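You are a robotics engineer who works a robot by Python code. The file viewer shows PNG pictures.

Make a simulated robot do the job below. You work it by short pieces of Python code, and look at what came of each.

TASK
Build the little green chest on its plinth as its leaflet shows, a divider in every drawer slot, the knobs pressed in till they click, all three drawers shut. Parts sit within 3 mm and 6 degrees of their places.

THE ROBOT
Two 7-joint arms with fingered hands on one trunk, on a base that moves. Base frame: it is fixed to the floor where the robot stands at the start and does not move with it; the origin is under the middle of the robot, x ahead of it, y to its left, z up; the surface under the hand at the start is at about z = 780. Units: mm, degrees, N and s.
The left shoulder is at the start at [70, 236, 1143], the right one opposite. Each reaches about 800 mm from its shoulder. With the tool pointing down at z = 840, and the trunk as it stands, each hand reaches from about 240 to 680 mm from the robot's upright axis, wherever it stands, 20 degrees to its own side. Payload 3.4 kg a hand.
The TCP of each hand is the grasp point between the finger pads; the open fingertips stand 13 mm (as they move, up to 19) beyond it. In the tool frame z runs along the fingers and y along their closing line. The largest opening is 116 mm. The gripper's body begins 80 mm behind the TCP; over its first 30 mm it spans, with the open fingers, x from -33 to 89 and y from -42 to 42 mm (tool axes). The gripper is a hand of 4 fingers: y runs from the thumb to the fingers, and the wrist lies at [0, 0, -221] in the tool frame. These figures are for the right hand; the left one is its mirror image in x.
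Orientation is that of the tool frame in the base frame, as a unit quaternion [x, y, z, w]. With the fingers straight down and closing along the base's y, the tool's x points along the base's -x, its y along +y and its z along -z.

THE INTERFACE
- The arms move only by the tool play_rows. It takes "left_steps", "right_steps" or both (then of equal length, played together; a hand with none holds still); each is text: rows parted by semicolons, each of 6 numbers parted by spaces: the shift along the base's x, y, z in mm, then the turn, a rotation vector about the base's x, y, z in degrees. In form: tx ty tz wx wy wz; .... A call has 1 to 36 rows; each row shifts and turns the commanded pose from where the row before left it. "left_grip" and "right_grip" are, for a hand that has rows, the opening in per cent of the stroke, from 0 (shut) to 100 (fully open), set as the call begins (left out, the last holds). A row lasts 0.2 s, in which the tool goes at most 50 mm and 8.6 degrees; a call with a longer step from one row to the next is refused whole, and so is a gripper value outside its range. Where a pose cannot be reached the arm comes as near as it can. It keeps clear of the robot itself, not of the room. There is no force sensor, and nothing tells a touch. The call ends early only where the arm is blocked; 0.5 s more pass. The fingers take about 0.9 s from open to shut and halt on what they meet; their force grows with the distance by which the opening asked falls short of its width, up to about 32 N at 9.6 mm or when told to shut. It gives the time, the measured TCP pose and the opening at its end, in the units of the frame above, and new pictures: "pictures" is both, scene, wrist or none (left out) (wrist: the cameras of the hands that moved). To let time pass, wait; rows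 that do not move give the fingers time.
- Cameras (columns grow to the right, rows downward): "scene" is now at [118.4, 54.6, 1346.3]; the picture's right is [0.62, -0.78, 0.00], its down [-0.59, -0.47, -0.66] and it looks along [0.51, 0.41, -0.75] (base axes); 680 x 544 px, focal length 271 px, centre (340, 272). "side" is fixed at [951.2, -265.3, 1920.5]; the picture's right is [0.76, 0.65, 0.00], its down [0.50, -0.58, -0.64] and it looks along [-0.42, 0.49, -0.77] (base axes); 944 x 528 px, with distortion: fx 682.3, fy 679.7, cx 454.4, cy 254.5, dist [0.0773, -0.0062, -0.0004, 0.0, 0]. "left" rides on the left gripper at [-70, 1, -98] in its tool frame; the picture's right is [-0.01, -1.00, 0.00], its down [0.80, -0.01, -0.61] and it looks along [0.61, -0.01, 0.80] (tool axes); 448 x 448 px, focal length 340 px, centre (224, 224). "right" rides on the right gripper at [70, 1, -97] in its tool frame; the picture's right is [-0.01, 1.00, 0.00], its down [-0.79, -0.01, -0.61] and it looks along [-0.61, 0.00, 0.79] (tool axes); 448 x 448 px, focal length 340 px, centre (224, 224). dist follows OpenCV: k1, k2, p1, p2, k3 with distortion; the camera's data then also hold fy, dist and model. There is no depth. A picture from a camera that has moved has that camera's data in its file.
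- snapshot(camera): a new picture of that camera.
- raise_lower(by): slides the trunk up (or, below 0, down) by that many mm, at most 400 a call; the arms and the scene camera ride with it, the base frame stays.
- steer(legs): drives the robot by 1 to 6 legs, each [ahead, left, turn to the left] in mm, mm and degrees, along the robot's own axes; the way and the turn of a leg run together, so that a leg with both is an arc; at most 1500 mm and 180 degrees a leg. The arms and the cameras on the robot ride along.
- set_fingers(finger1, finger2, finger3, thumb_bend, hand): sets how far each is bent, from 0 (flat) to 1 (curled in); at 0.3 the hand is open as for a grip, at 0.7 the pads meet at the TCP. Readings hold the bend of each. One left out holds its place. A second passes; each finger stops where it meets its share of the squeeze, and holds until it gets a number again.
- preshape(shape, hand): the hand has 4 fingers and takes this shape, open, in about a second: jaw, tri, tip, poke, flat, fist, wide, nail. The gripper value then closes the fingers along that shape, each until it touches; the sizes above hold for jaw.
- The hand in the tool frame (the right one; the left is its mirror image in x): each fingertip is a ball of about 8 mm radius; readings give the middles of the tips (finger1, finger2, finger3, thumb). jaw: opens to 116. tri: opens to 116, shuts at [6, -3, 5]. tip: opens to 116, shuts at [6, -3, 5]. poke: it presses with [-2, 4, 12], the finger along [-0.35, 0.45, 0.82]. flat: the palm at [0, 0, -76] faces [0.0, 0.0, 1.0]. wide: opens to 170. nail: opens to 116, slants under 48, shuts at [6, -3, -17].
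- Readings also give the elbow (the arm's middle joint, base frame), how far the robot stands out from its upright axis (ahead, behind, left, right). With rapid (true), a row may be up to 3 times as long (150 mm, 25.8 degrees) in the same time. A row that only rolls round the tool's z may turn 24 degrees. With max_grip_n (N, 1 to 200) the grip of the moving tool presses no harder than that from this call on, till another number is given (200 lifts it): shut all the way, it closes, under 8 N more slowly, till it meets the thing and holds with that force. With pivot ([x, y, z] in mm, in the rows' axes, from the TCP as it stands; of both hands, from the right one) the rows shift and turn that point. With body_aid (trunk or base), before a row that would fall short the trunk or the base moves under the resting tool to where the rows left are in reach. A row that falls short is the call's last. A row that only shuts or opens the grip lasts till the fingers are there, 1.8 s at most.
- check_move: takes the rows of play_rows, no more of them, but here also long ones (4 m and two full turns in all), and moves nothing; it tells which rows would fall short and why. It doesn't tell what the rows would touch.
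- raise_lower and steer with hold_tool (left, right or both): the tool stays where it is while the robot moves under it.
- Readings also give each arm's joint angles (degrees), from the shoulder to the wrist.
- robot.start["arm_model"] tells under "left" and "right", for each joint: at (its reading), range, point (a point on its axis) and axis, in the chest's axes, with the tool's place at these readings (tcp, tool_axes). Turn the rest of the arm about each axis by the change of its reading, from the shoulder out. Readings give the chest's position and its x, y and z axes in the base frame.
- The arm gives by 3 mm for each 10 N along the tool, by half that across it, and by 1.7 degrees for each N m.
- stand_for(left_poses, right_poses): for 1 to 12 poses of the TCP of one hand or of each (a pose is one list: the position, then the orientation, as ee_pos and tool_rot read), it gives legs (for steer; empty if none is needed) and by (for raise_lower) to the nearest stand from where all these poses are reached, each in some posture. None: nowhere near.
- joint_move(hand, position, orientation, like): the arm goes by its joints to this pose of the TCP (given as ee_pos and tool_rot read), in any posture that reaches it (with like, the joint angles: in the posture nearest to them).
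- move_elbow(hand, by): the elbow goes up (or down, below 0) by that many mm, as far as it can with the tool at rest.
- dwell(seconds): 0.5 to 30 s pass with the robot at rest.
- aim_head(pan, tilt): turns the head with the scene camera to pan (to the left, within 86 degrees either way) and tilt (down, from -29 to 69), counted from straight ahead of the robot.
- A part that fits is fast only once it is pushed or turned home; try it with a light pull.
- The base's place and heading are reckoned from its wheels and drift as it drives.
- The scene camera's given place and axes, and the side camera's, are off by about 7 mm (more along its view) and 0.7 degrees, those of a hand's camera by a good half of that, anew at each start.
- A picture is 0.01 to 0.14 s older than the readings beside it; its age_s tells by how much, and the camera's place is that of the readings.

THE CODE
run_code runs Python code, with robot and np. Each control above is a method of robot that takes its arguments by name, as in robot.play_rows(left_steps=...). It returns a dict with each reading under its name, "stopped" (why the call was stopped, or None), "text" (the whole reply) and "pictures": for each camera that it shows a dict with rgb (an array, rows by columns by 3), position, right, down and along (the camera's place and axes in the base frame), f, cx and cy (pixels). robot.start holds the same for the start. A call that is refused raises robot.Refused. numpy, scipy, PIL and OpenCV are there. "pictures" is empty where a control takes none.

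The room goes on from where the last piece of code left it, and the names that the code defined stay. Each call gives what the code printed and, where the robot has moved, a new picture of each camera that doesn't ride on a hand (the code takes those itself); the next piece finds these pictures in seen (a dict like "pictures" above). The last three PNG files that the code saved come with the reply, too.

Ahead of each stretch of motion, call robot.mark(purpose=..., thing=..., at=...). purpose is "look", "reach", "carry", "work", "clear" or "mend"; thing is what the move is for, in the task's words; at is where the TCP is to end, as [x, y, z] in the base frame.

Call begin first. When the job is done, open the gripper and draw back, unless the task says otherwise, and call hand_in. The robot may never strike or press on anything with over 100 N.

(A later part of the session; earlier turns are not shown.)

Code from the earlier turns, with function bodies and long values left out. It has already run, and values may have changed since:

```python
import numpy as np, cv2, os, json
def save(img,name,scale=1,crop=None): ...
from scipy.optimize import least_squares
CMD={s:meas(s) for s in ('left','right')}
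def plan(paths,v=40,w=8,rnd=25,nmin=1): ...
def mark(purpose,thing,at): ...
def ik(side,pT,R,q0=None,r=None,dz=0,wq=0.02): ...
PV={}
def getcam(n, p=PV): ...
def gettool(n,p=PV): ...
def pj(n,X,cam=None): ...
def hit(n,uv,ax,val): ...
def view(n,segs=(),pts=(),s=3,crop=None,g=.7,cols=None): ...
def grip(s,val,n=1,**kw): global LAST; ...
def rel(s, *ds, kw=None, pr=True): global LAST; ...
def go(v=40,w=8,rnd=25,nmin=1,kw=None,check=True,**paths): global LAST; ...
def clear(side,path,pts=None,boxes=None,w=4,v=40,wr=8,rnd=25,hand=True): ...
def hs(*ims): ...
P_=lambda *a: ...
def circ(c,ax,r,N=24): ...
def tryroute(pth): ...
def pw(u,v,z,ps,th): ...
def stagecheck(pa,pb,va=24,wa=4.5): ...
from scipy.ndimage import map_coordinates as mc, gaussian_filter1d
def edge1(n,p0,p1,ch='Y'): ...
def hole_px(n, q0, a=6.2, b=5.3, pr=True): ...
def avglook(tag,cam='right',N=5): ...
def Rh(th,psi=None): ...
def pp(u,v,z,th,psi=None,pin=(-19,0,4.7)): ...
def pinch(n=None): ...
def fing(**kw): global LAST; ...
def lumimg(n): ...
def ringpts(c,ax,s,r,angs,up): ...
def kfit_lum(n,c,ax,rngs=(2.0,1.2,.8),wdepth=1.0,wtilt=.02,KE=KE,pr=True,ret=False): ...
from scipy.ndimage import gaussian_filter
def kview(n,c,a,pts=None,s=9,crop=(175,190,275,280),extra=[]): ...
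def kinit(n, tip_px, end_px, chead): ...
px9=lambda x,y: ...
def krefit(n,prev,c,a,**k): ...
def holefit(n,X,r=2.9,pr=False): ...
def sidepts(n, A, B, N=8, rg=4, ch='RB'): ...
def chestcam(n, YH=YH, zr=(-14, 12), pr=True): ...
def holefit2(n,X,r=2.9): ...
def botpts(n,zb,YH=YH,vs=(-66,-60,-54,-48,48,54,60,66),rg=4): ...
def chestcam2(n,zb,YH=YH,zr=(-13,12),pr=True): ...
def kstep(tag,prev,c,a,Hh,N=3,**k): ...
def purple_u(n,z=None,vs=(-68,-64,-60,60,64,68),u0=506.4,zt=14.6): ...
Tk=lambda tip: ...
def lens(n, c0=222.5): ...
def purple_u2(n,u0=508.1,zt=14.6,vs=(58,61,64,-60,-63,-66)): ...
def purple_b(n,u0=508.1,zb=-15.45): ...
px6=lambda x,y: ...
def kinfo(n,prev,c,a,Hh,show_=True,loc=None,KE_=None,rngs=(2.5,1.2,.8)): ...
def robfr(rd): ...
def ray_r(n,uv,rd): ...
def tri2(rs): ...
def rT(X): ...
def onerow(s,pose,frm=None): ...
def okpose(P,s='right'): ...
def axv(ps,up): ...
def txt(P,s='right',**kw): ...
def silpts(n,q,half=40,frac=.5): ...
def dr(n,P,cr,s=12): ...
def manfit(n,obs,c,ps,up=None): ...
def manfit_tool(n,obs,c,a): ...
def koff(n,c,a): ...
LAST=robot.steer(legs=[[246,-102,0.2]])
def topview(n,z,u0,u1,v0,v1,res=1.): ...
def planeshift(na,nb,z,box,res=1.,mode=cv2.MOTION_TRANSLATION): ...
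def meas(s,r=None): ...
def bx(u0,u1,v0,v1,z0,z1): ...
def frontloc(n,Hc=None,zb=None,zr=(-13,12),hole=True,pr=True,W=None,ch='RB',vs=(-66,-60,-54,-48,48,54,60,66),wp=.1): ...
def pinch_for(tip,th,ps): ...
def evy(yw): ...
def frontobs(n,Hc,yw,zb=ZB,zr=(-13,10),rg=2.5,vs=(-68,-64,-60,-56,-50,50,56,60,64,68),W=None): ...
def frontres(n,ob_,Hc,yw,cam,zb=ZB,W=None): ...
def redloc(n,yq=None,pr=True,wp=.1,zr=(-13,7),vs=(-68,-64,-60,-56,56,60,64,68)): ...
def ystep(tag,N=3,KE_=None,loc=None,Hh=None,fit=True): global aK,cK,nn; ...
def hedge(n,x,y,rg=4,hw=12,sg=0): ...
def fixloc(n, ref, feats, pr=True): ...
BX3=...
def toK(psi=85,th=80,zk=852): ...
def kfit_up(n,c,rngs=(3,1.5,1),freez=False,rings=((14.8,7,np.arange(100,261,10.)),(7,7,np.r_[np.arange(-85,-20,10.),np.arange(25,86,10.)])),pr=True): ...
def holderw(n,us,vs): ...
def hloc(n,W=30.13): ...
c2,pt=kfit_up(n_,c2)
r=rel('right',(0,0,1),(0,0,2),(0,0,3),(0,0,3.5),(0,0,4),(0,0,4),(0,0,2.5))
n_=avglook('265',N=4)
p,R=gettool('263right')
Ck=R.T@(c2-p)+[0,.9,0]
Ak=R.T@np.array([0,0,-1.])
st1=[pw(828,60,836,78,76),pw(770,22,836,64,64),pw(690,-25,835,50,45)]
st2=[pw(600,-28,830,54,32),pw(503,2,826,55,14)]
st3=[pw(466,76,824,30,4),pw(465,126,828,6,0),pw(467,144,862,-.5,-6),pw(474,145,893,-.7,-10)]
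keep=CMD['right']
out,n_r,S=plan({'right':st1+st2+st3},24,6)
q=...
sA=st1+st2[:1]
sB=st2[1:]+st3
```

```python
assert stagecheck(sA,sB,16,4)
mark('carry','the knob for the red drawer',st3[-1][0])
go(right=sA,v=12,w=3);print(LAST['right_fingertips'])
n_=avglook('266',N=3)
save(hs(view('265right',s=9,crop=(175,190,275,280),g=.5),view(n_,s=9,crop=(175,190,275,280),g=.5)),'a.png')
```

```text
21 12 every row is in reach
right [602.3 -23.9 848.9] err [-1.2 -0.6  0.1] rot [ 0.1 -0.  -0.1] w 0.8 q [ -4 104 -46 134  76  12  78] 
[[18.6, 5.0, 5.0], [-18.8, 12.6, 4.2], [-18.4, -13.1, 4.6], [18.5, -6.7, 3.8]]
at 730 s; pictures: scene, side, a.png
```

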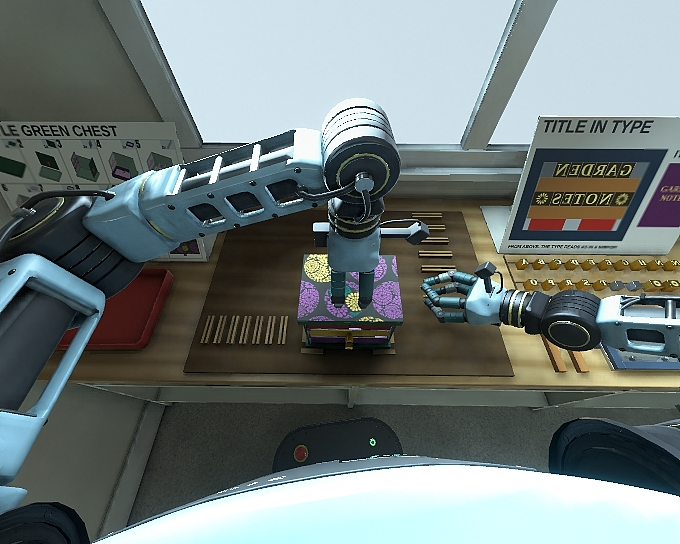

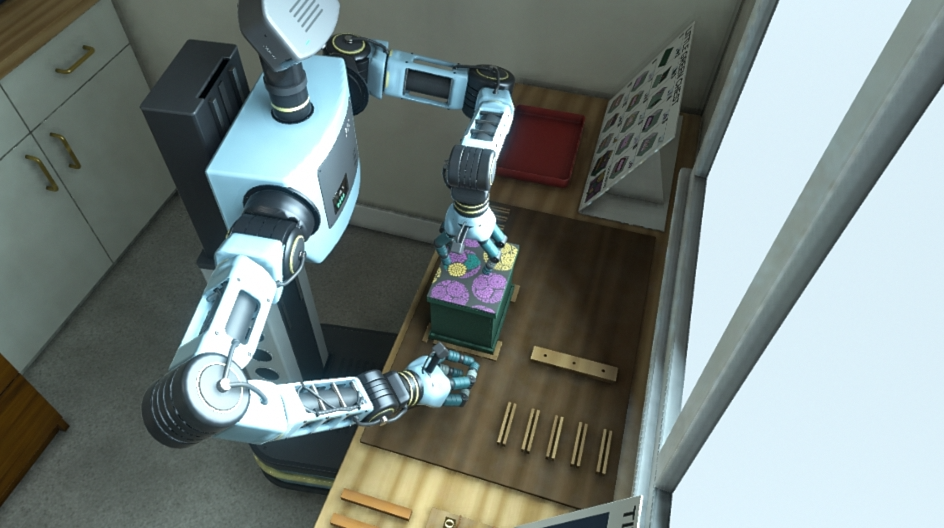

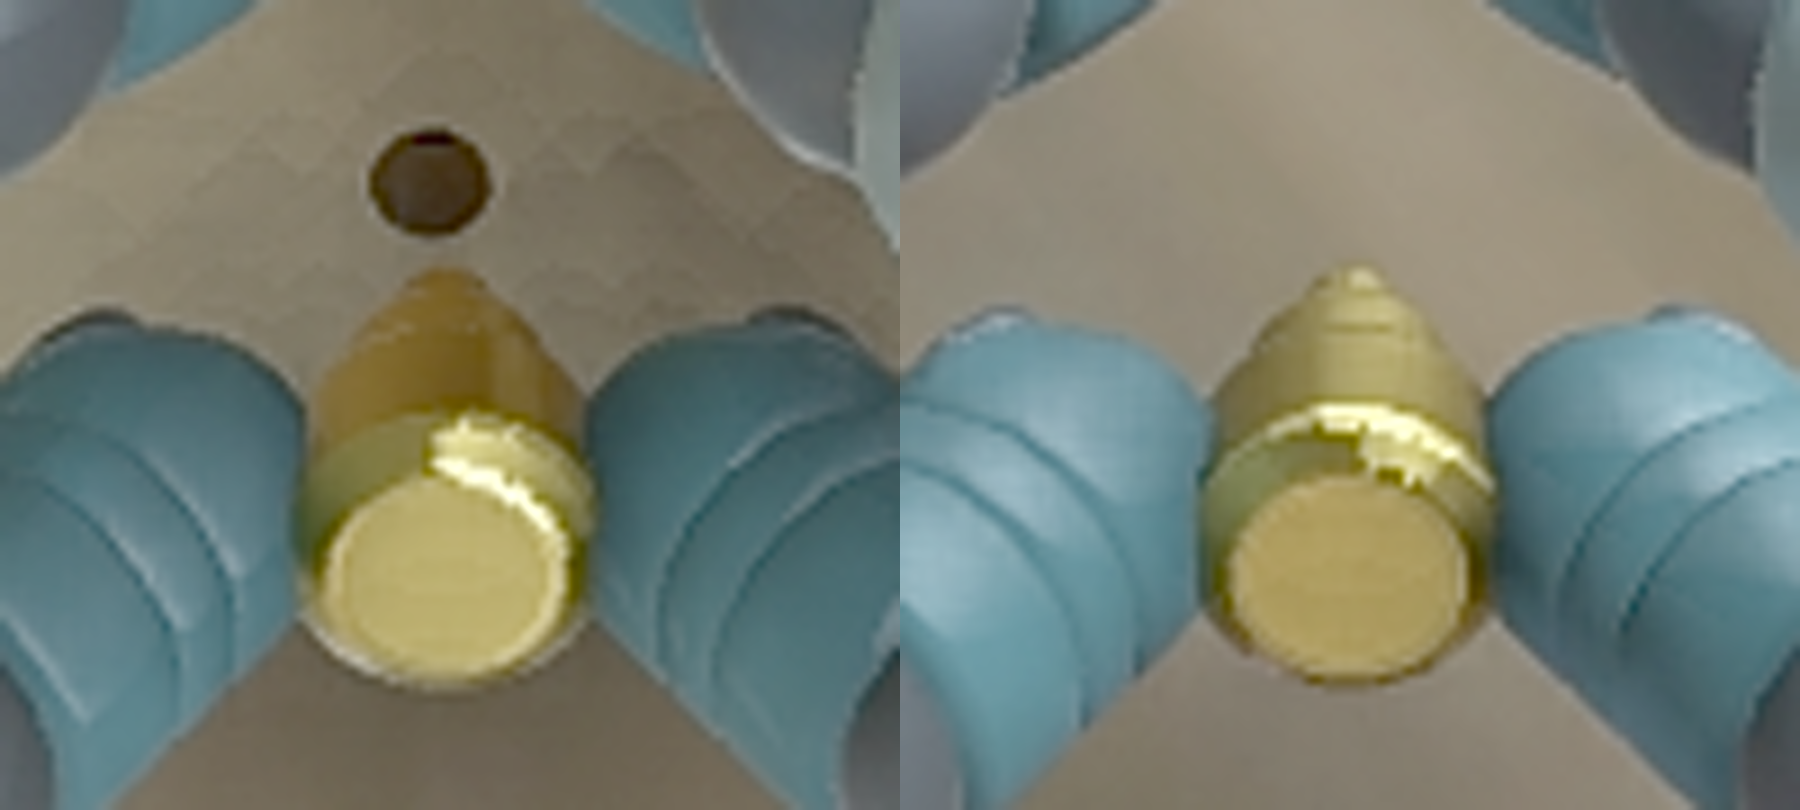

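```python
RHs=np.array([510.9,145.4,896.6]);thR,psR=-10.1,-.6
X=pinch_for(RHs+[-7.5,0,0],thR,psR);print(X,Rh(thR,psR).apply(Ak))
sB=[st2[1],st3[0],st3[1],pp(467,144,860,-6,psR),pp(470,X[1],X[2]-5,thR,psR),pp(*(X-[7,0,0]),thR,psR),pp(*X,thR,psR)]
pl,Rl=CMD['left'];tL=[(P_(561,145,935.5),Rl)]
clear('right',sB,pts=np.array([Ck+7.9*Ak]),boxes={k:v for k,v in BX3.items() if k not in('knob3',)},w=10,v=13,wr=3.1,rnd=20)
mark('carry','the knob for the red drawer',sB[-1][0])
go(right=sB,left=tL,v=13,w=3.1,rnd=20);print(LAST['right_fingertips'],LAST['left_fingertips'])
n_=avglook('267',N=4)
save(np.vstack([hs(view('266right',s=9,crop=(175,190,275,280),g=.5),view(n_,s=9,crop=(175,190,275,280),g=.5)),hs(view(n_,s=2,g=.5),view(n_,circ(RHs,[1,0,0],2.9)+[(RHs+evy(-.8)*72.35+[0,0,-15.2],RHs+evy(-.8)*72.35+[0,0,15]),(RHs-evy(-.8)*72.35+[0,0,-15.2],RHs-evy(-.8)*72.35+[0,0,15]),((503.5,60,930.3),(502,229,930.3))],s=2,g=.5),np.zeros((4,8,3),np.uint8))]),'a.png')
```

```text
[484.4  145.88 896.38] [ 1.   -0.01 -0.  ]
33 rows {'chest': [(2, 33.0), (13, 33.0)], 'plinth': [(14, 13.9), (21, 15.6)], 'lid': [(17, 33.0), (18, 33.0)], 'pknob': [(14, 26.2), (23, 25.7)], 'stopR': [(22, 13.2), (20, 15.6)], 'mat': [(29, 2.4), (28, 16.1)], 'table': [(33, 2.4), (31, 16.1)], 'yknob': [(7, 29.1), (19, 29.1)], 'lefthand': [(53, 33.0), (24, 33.0)]}
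right [476.6 146.2 913.2] err [ 0.1  0.3 -1.1] rot [-0.1 -0.3 -0.3] w 0.8 q [-22  20 -73 117  64  81   0] 
left [558.6 145.3 943.3] err [-2.4  0.3  7.8] rot [ 0.1 -0.1  0. ] w 59.3 q [ 86   8 -83 102 -92  97 -95] 
[[18.6, 5.0, 5.0], [-18.8, 12.6, 4.2], [-18.4, -13.1, 4.6], [18.5, -6.7, 3.8]] [[-19.2, 38.0, 3.6], [18.8, 36.5, 3.6], [19.3, -37.1, 5.3], [-19.4, -38.0, 5.6]]
at 738 s; pictures: scene, side, a.png
```

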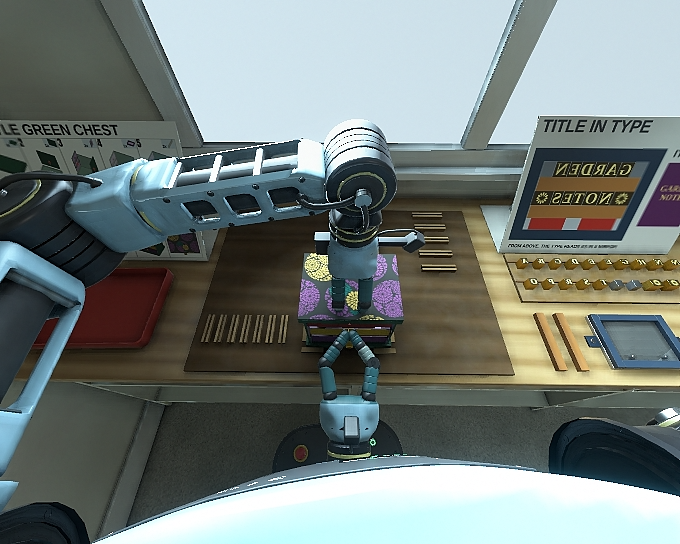

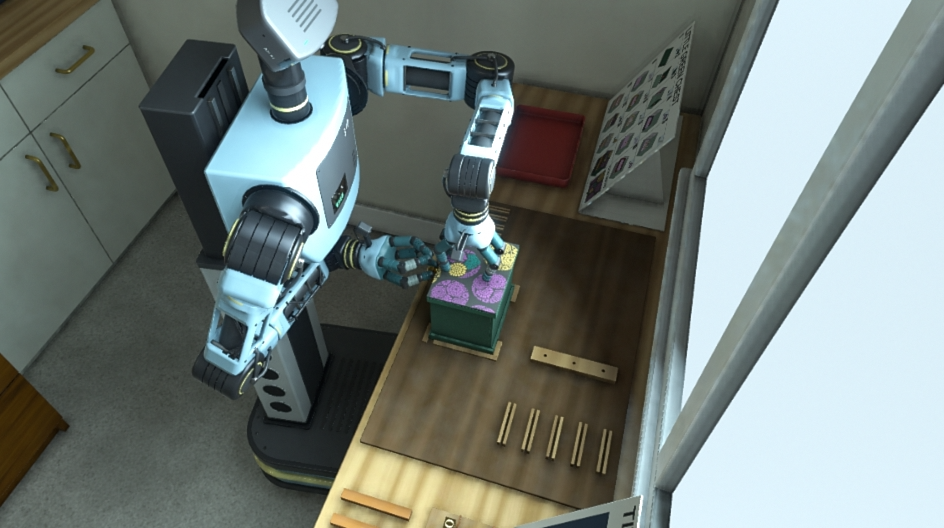

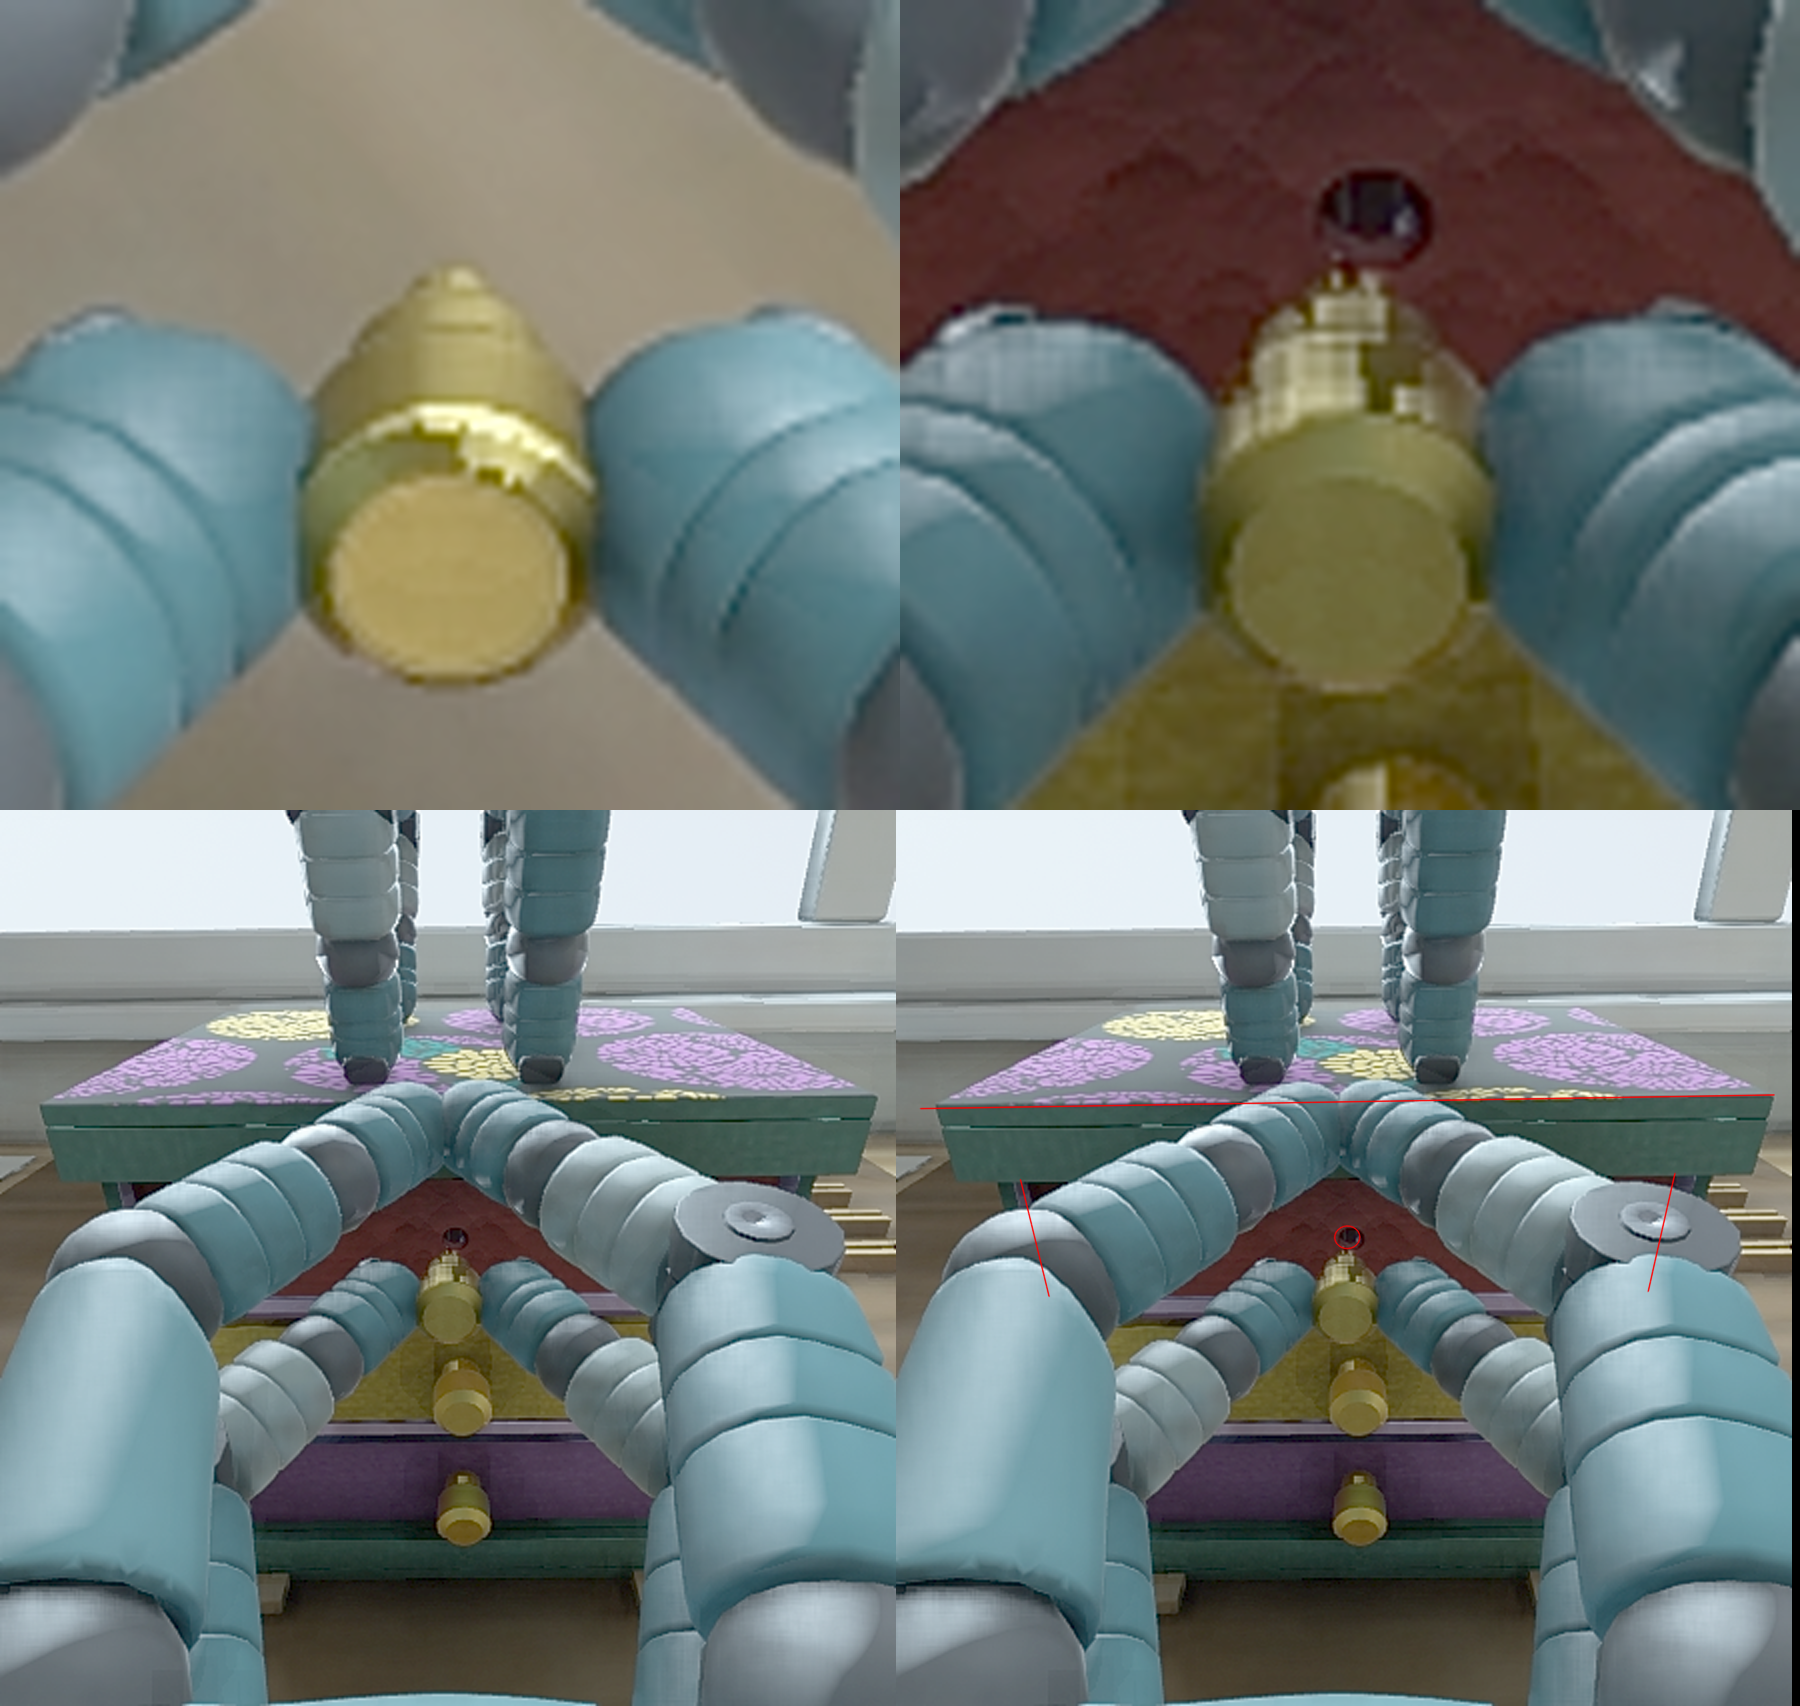

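```python
RH=np.array([510.9,145.44,896.68]);redloc('260right')
def endfit(n,c,rg=1.5):
    # centre of a fitted knob's end face (in the plane u=c[0]) from its rim and the head's rim
    L=gaussian_filter(lumimg(n),.5);up=np.array([0,0,1.]);a_=np.array([1,-.01,0]);c=np.array(c,float)
    RS=((17,5.1,np.arange(-70,71,10.)),(14.8,7,np.arange(-50,51,10.)),(17,5.1,np.arange(130,231,10.)))
    pr_=lambda c,d=0:np.vstack([pj(n,ringpts(c+17*a_,a_,s,r+d,an,up)) for s,r,an in RS])
    for rg_ in (3,1.5,1):
        q=pr_(c);nr=pr_(c,1)-q;nr/=np.linalg.norm(nr,axis=1)[:,None];ts=np.arange(-rg_-.5,rg_+.51,.1)
        V=np.array([mc(L,[q[i,1]+ts*nr[i,1],q[i,0]+ts*nr[i,0]],order=3) for i in range(len(q))]);G=np.abs(np.gradient(V,axis=1))[:,5:-5];k=G.argmax(1);ok=(k>0)&(k<G.shape[1]-1);tg=q+nr*ts[5:-5][k][:,None]
        s_=least_squares(lambda x:((pr_(c+[0,x[0],x[1]])-tg)*nr).sum(1)[ok],[0,0],loss='soft_l1',f_scale=.3);c=c+[0,s_.x[0],s_.x[1]]
    return c
YE=endfit('260right',(493.9,144.5,857.7));PE=endfit('260right',(494,144.2,819.8));print(YE,PE)
rq=hole_px('260right',pj('260right',RH),7.4,7.2)[0];print(hit('260right',rq,'u',510.9))
def hz(n,v_,u,z,sg,rg=2.5,hw=4):
    q=pj(n,np.array([u,v_,z]));return hit(n,(q[0],hedge(n,round(q[0]),q[1],rg=rg,hw=hw,sg=sg)),'u',u)
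EDG=[(167,510.9,881.46,1),(123,510.9,881.46,1),(170,510.8,842.55,1),(120,510.8,842.55,1)]
E260=[hz('260right',*e) for e in [(152,510.9,881.46,1),(138,510.9,881.46,1),(160,510.8,842.55,1),(130,510.8,842.55,1),(160,503,788.5,-1),(130,503,788.5,-1)]];print(np.round(E260,2))
n_='267right'
for i in range(6): PV[f'i_{n_}_{i}']=0.
rq=hole_px(n_,(227.1,213.9),6.4,5.5)[0];print(hit(n_,rq,'u',510.9),endfit(n_,YE),endfit(n_,PE))
save(hs(view('260right',circ(YE,[1,0,0],5.1)+circ(PE,[1,0,0],5.1)+circ(RH,[1,0,0],2.9),pts=E260,s=6,crop=(160,100,290,310),g=.5),view(n_,circ(endfit(n_,YE),[1,0,0],5.1)+circ(endfit(n_,PE),[1,0,0],5.1)+circ(hit(n_,rq,'u',510.9),[1,0,0],2.9),pts=E260,s=6,crop=(160,190,290,400),g=.5)),'a.png')
```

```text
260right shift [-0.47  0.92 -0.02] [8, 8, 8] rms 0.41
[493.9  144.36 857.61] [494.   144.13 819.17]
260right hole px [220.82 113.46] axes 7.31 6.96
[510.9  145.59 896.82]
[[510.9  152.03 880.83]
 [510.9  137.99 881.  ]
 [510.8  160.05 841.86]
 [510.8  129.95 841.34]
 [503.   159.94 789.53]
 [503.   130.02 789.02]]
267right hole px [227.19 214.11] axes 6.62 5.8
[510.9  144.45 896.12] [493.9  143.22 857.15] [494.   142.93 818.74]
at 738 s; pictures: a.png
```

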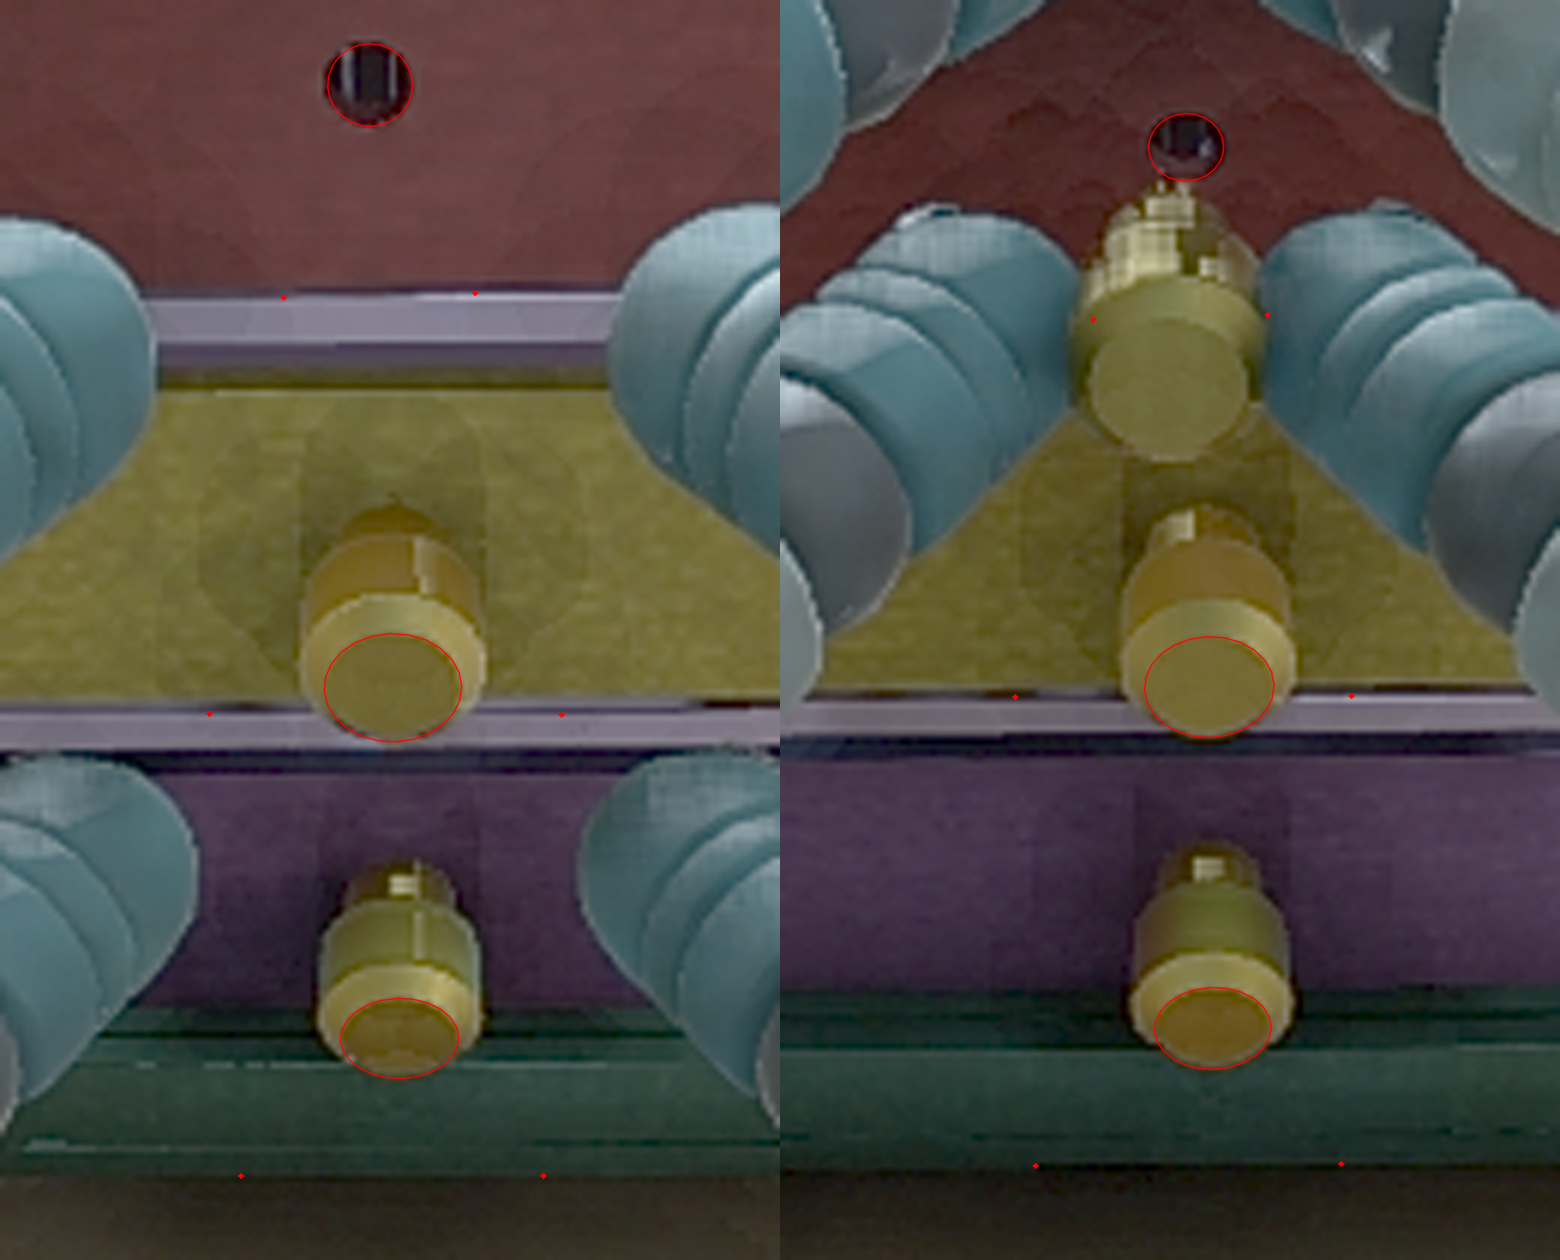

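```python
RH2=np.array([510.9,145.55,896.75])
def solvecam(n,X,Q,W=None,wp=.3):
    x0=np.array([PV[f'i_{n}_{i}'] for i in range(3)])
    def f(x): o,R=getcam(n);return np.r_[(x+x0)*wp*.3,((pj(n,np.array(X),(o+x,R))-np.array(Q))*(1 if W is None else np.array(W))).ravel()]
    s_=least_squares(f,np.zeros(3),loss='soft_l1',f_scale=.3)
    for i in range(3): PV[f'i_{n}_{i}']+=s_.x[i]
    return s_.fun[3:]
n_='267right';Q=[rq,pj(n_,endfit(n_,YE)),pj(n_,endfit(n_,PE))]
print(solvecam(n_,[RH2,YE,PE],Q).round(2),[round(PV[f'i_{n_}_{i}'],2) for i in range(3)])
# lid: side edges of its front face and its top front edge, as landmarks taken from this picture
def lidobs(n,L=None):
    out=[]
    for X in L:
        q=pj(n,X)
        if not(5<q[0]<442 and 5<q[1]<442): out.append(None);continue
        out.append(edge1(n,q-[3.5,0],q+[3.5,0],'L'))
    return out
LS=[]
for v_,zs in ((226,(921,919,917,915.5)),(60,(921,919,917,915.5))):
    for z_ in zs:
        q=pj(n_,np.array([503.3,v_,z_]));LS.append(hit(n_,edge1(n_,q-[9,0],q+[9,0],'L'),'u',503.3-(v_-145)*.012))
print(np.round(LS,2))
p,R=gettool(n_);print('hole - tip',RH2-(p+R@(Ck+7.9*Ak)),R@Ak,pinch(n_))
KE5=[(-7.9,1.55,np.array([-30.,0,30]),0),(0,5,np.array([-60.,-45,45,60]),0),(7,7,np.array([-58.,-48,48,58]),0),(14.8,7,np.arange(-40,41,10.),0),(17,5.1,np.arange(-84,85,12.),0),(17,5.1,np.arange(110,251,14.),0)]
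c9,a9,pt=kfit_lum(n_,p+R@Ck,R@Ak,rngs=(1.5,1,.8),wdepth=.5,KE=KE5,ret=True)
save(kview(n_,p+R@Ck,R@Ak,pt,extra=circ(RH2,[1,0,0],2.9)),'a.png')
```

```text
[ 0.1  -0.03  0.01  0.06 -0.13 -0.03] [np.float64(-0.31), np.float64(1.15), np.float64(0.77)]
[[502.33 227.62 921.36]
 [502.33 227.49 919.37]
 [502.33 227.51 917.38]
 [502.33 222.82 915.82]
 [504.32  60.19 920.67]
 [504.32  60.24 918.66]
 [504.32  60.24 916.64]
 [504.32  60.31 915.13]]
hole - tip [ 8.33 -1.58  0.55] [ 1.   -0.02  0.01] [483.58 147.7  895.87]
267right n 38 / 46 rms px 0.25 | tool: head(s=14) [-19.42   0.33   3.31] axis x,y deg [-9.1  0.4] | world yaw -1.3 up 1.3 tip [504.17 146.91 895.7 ]
at 738 s; pictures: a.png
```

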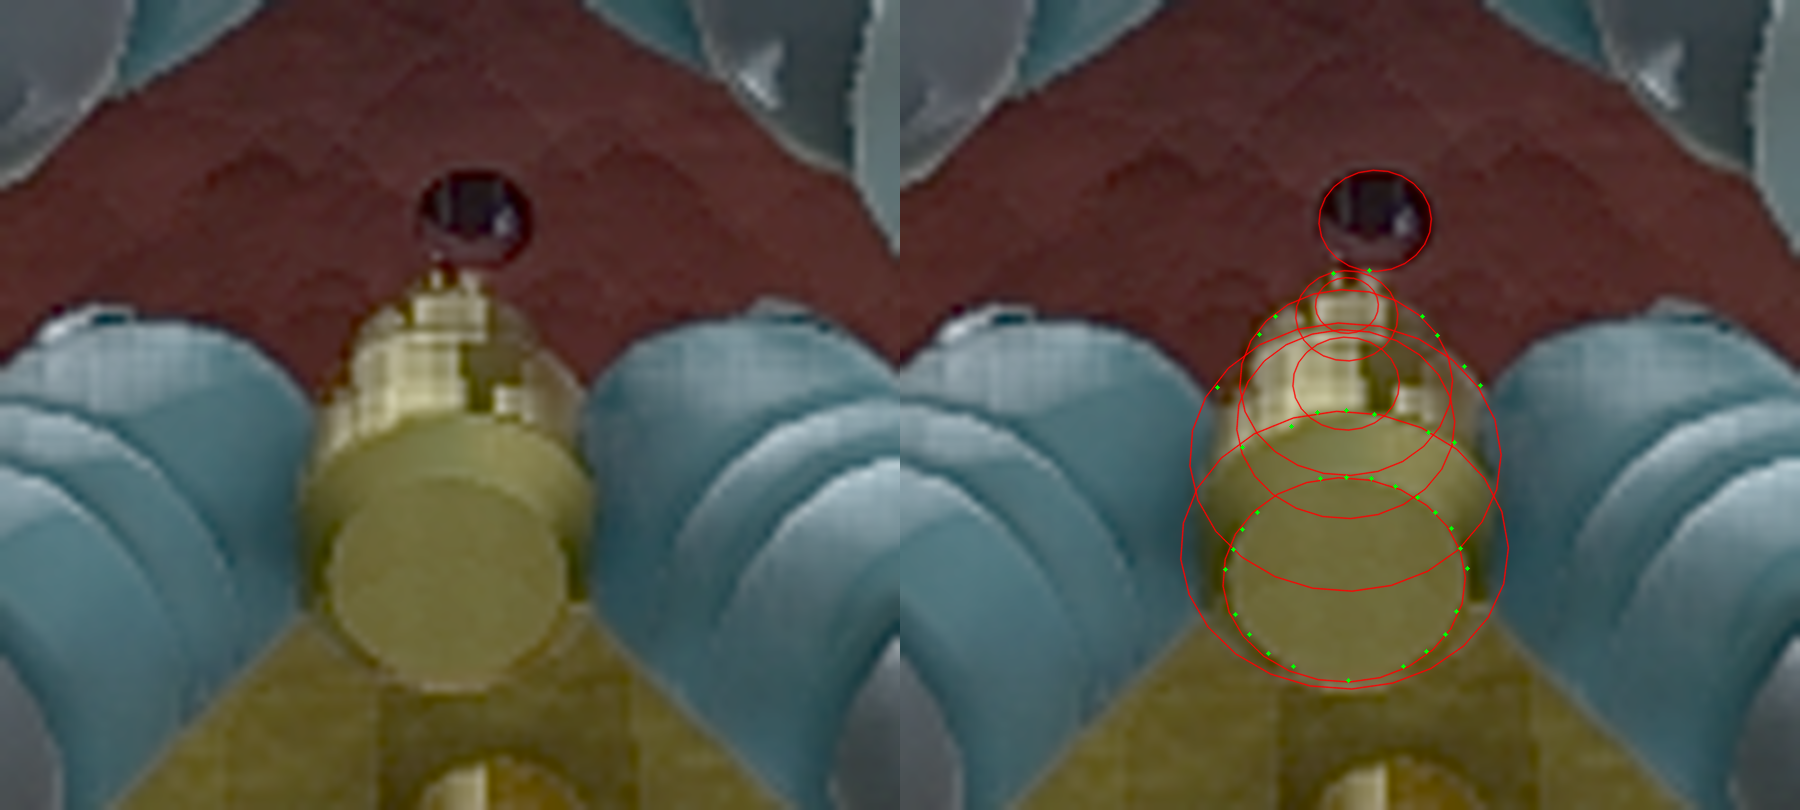

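```python
LS=[LS[i] for i in (0,1,2,4,5,6)]
LT=[]
for v_ in (215,205,80,72):
    q=pj('267right',np.array([503.3-(v_-145)*.012,v_,930.3]));LT.append(hit('267right',(round(q[0]),hedge('267right',round(q[0]),q[1],rg=3,hw=3,sg=-1)),'u',503.3-(v_-145)*.012))
print(np.round(LT,2))
def kloc(n,hole=False):
    for i in range(6): PV[f'i_{n}_{i}']=0.
    for it in range(2):
        X=[YE,PE];Q=[pj(n,endfit(n,YE)),pj(n,endfit(n,PE))];W=[[2,2],[2,2]]
        if it:
            for P in LS:
                q=pj(n,P)
                if 5<q[0]<442: X.append(P);Q.append(edge1(n,q-[3.5,0],q+[3.5,0],'L'));W.append([1,0])
            for P in LT:
                q=pj(n,P);X.append(P);Q.append([q[0],hedge(n,round(q[0]),q[1],rg=3,hw=3,sg=-1)]);W.append([0,1])
        res=solvecam(n,X,Q,W,wp=.3 if it else 1.5)
    print(n,'shift',np.round([PV[f'i_{n}_{i}'] for i in range(3)],2),len(X),'rms',np.sqrt(np.mean(res**2)).round(2))
nn='267right';p,R=gettool(nn);cK,aK=p+R@Ck,R@Ak
mark('work','put the knob into the red drawer',CMD['right'][0]+[6,-1.3,.3])
r=rel('right',(.7,-.4,.1),(1.5,-.5,.1),(1.7,-.4,.1),(1.3,0,0),(.7,0,0))
ystep('268',KE_=KE5,loc=kloc,Hh=RH2);p,R=gettool(nn);cK,aK=p+R@Ck,R@Ak
```

```text
[[502.46 214.66 931.25]
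 [502.58 204.88 931.22]
 [504.08  80.21 930.85]
 [504.18  72.1  930.79]]
right [481.7 145.8 915.1] err [-0.6  1.1  0.5] rot [-0.1 -0.3 -0.3] w 0.8 q [-22  20 -72 118  65  80   0] 
268right shift [-0.62  0.15 -0.08] 12 rms 0.18
268right n 41 / 46 rms px 0.28 | tool: head(s=14) [-15.82   0.37  -1.26] axis x,y deg [-12.1   0.2] | world yaw -1.1 up -1.7 tip [503.94 145.45 898.3 ]
   pinch [488.49 146.14 896.91] pinch-cmd [-1.81  1.56  0.23] hole-tip fit [ 6.96  0.1  -1.55] rigid [ 3.41 -0.04 -0.5 ] tips [[-18.8, 12.6, 4.2], [-18.4, -13.1, 4.6]]
at 739 s; pictures: scene, side, b.png
```

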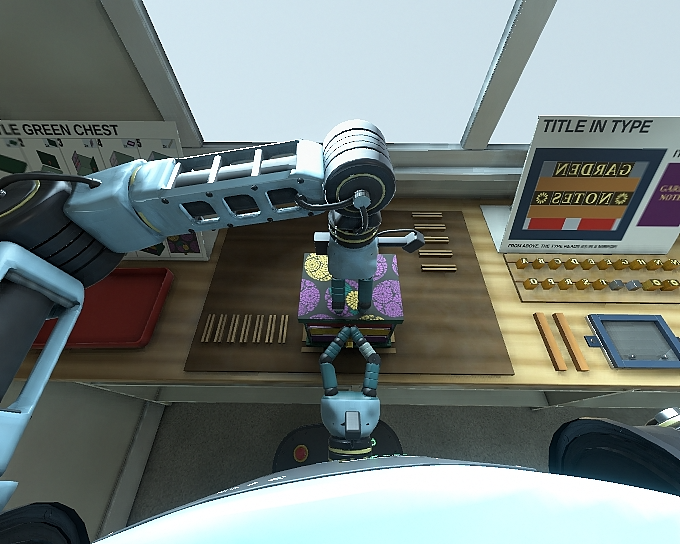

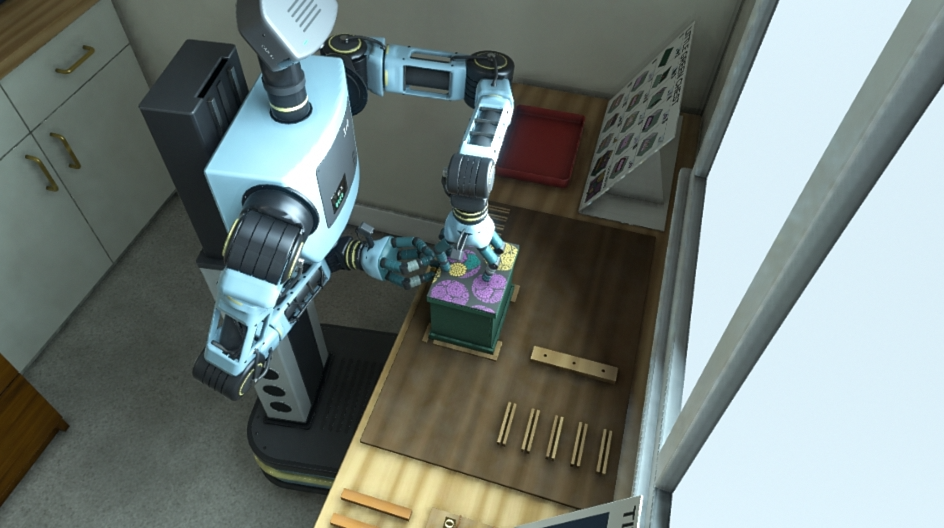

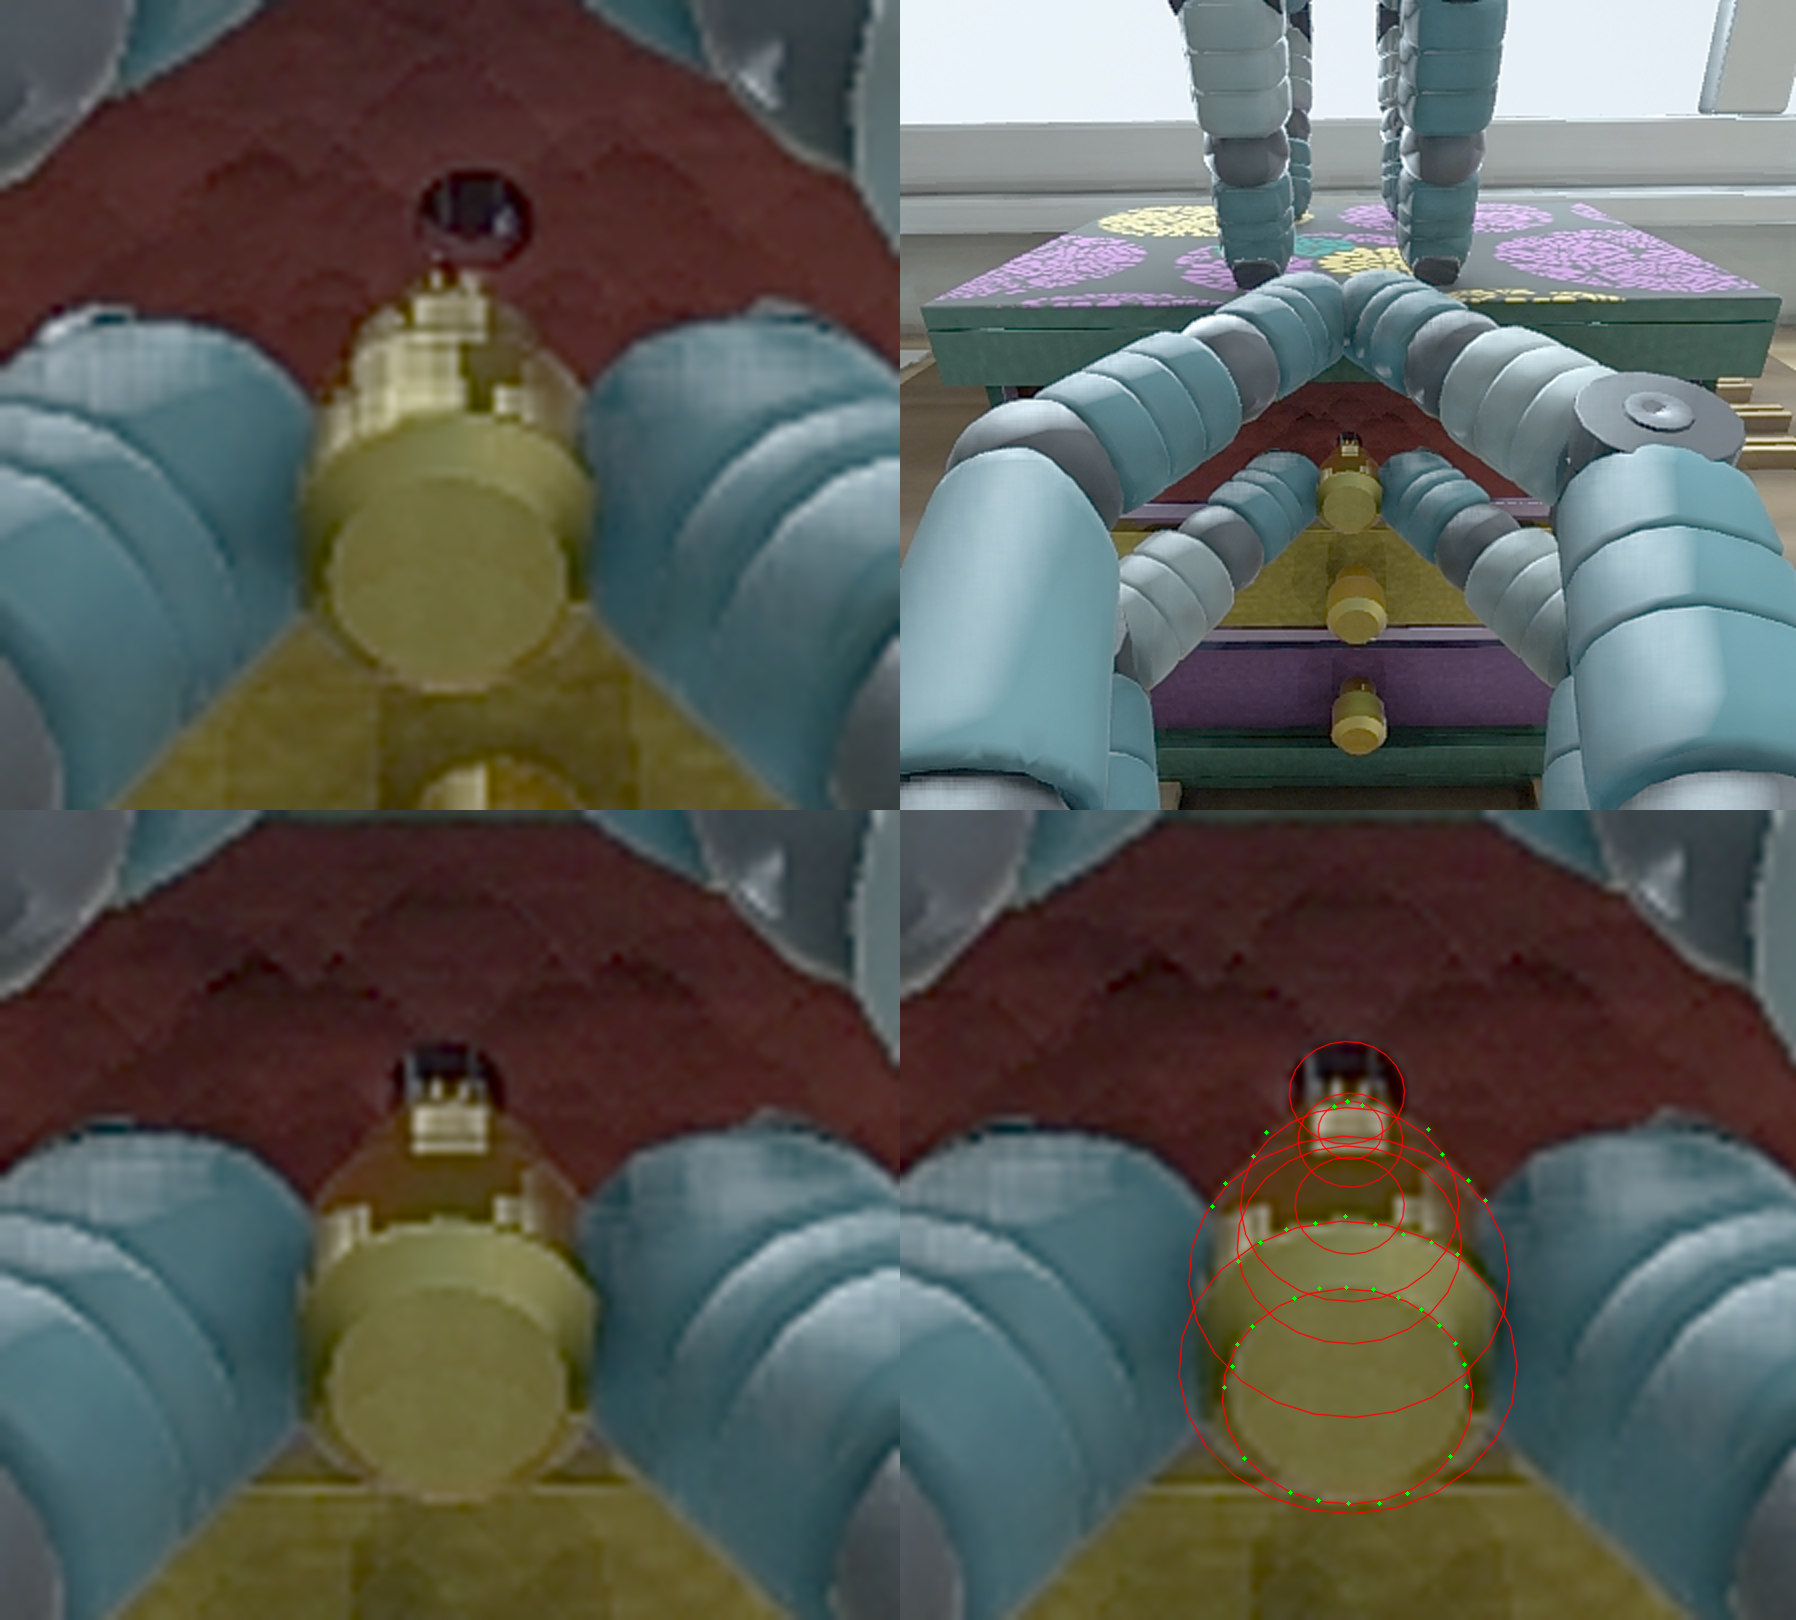

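```python
r=rel('right',(.6,0,-.25),(1.2,0,-.2),(.9,0,0))
ystep('269',KE_=KE5[1:],loc=kloc,Hh=RH2);p,R=gettool(nn);cK,aK=p+R@Ck,R@Ak
```

```text
right [482.9 145.3 914.9] err [-2.1  0.6  0.8] rot [-0.1 -0.3 -0.1] w 0.8 q [-22  20 -72 118  65  80   0] 
269right shift [-0.39  1.07  0.08] 12 rms 0.38
269right n 37 / 43 rms px 0.26 | tool: head(s=14) [-15.64   0.35  -1.42] axis x,y deg [-11.5   0.2] | world yaw -1.1 up -1.1 tip [506.52 145.26 899.01]
   pinch [491.26 145.93 897.25] pinch-cmd [-1.74  1.35  1.03] hole-tip fit [ 4.38  0.29 -2.26] rigid [ 0.64  0.18 -0.85] tips [[-18.8, 12.6, 4.2], [-18.4, -13.1, 4.6]]
at 740 s; pictures: scene, side, b.png
```

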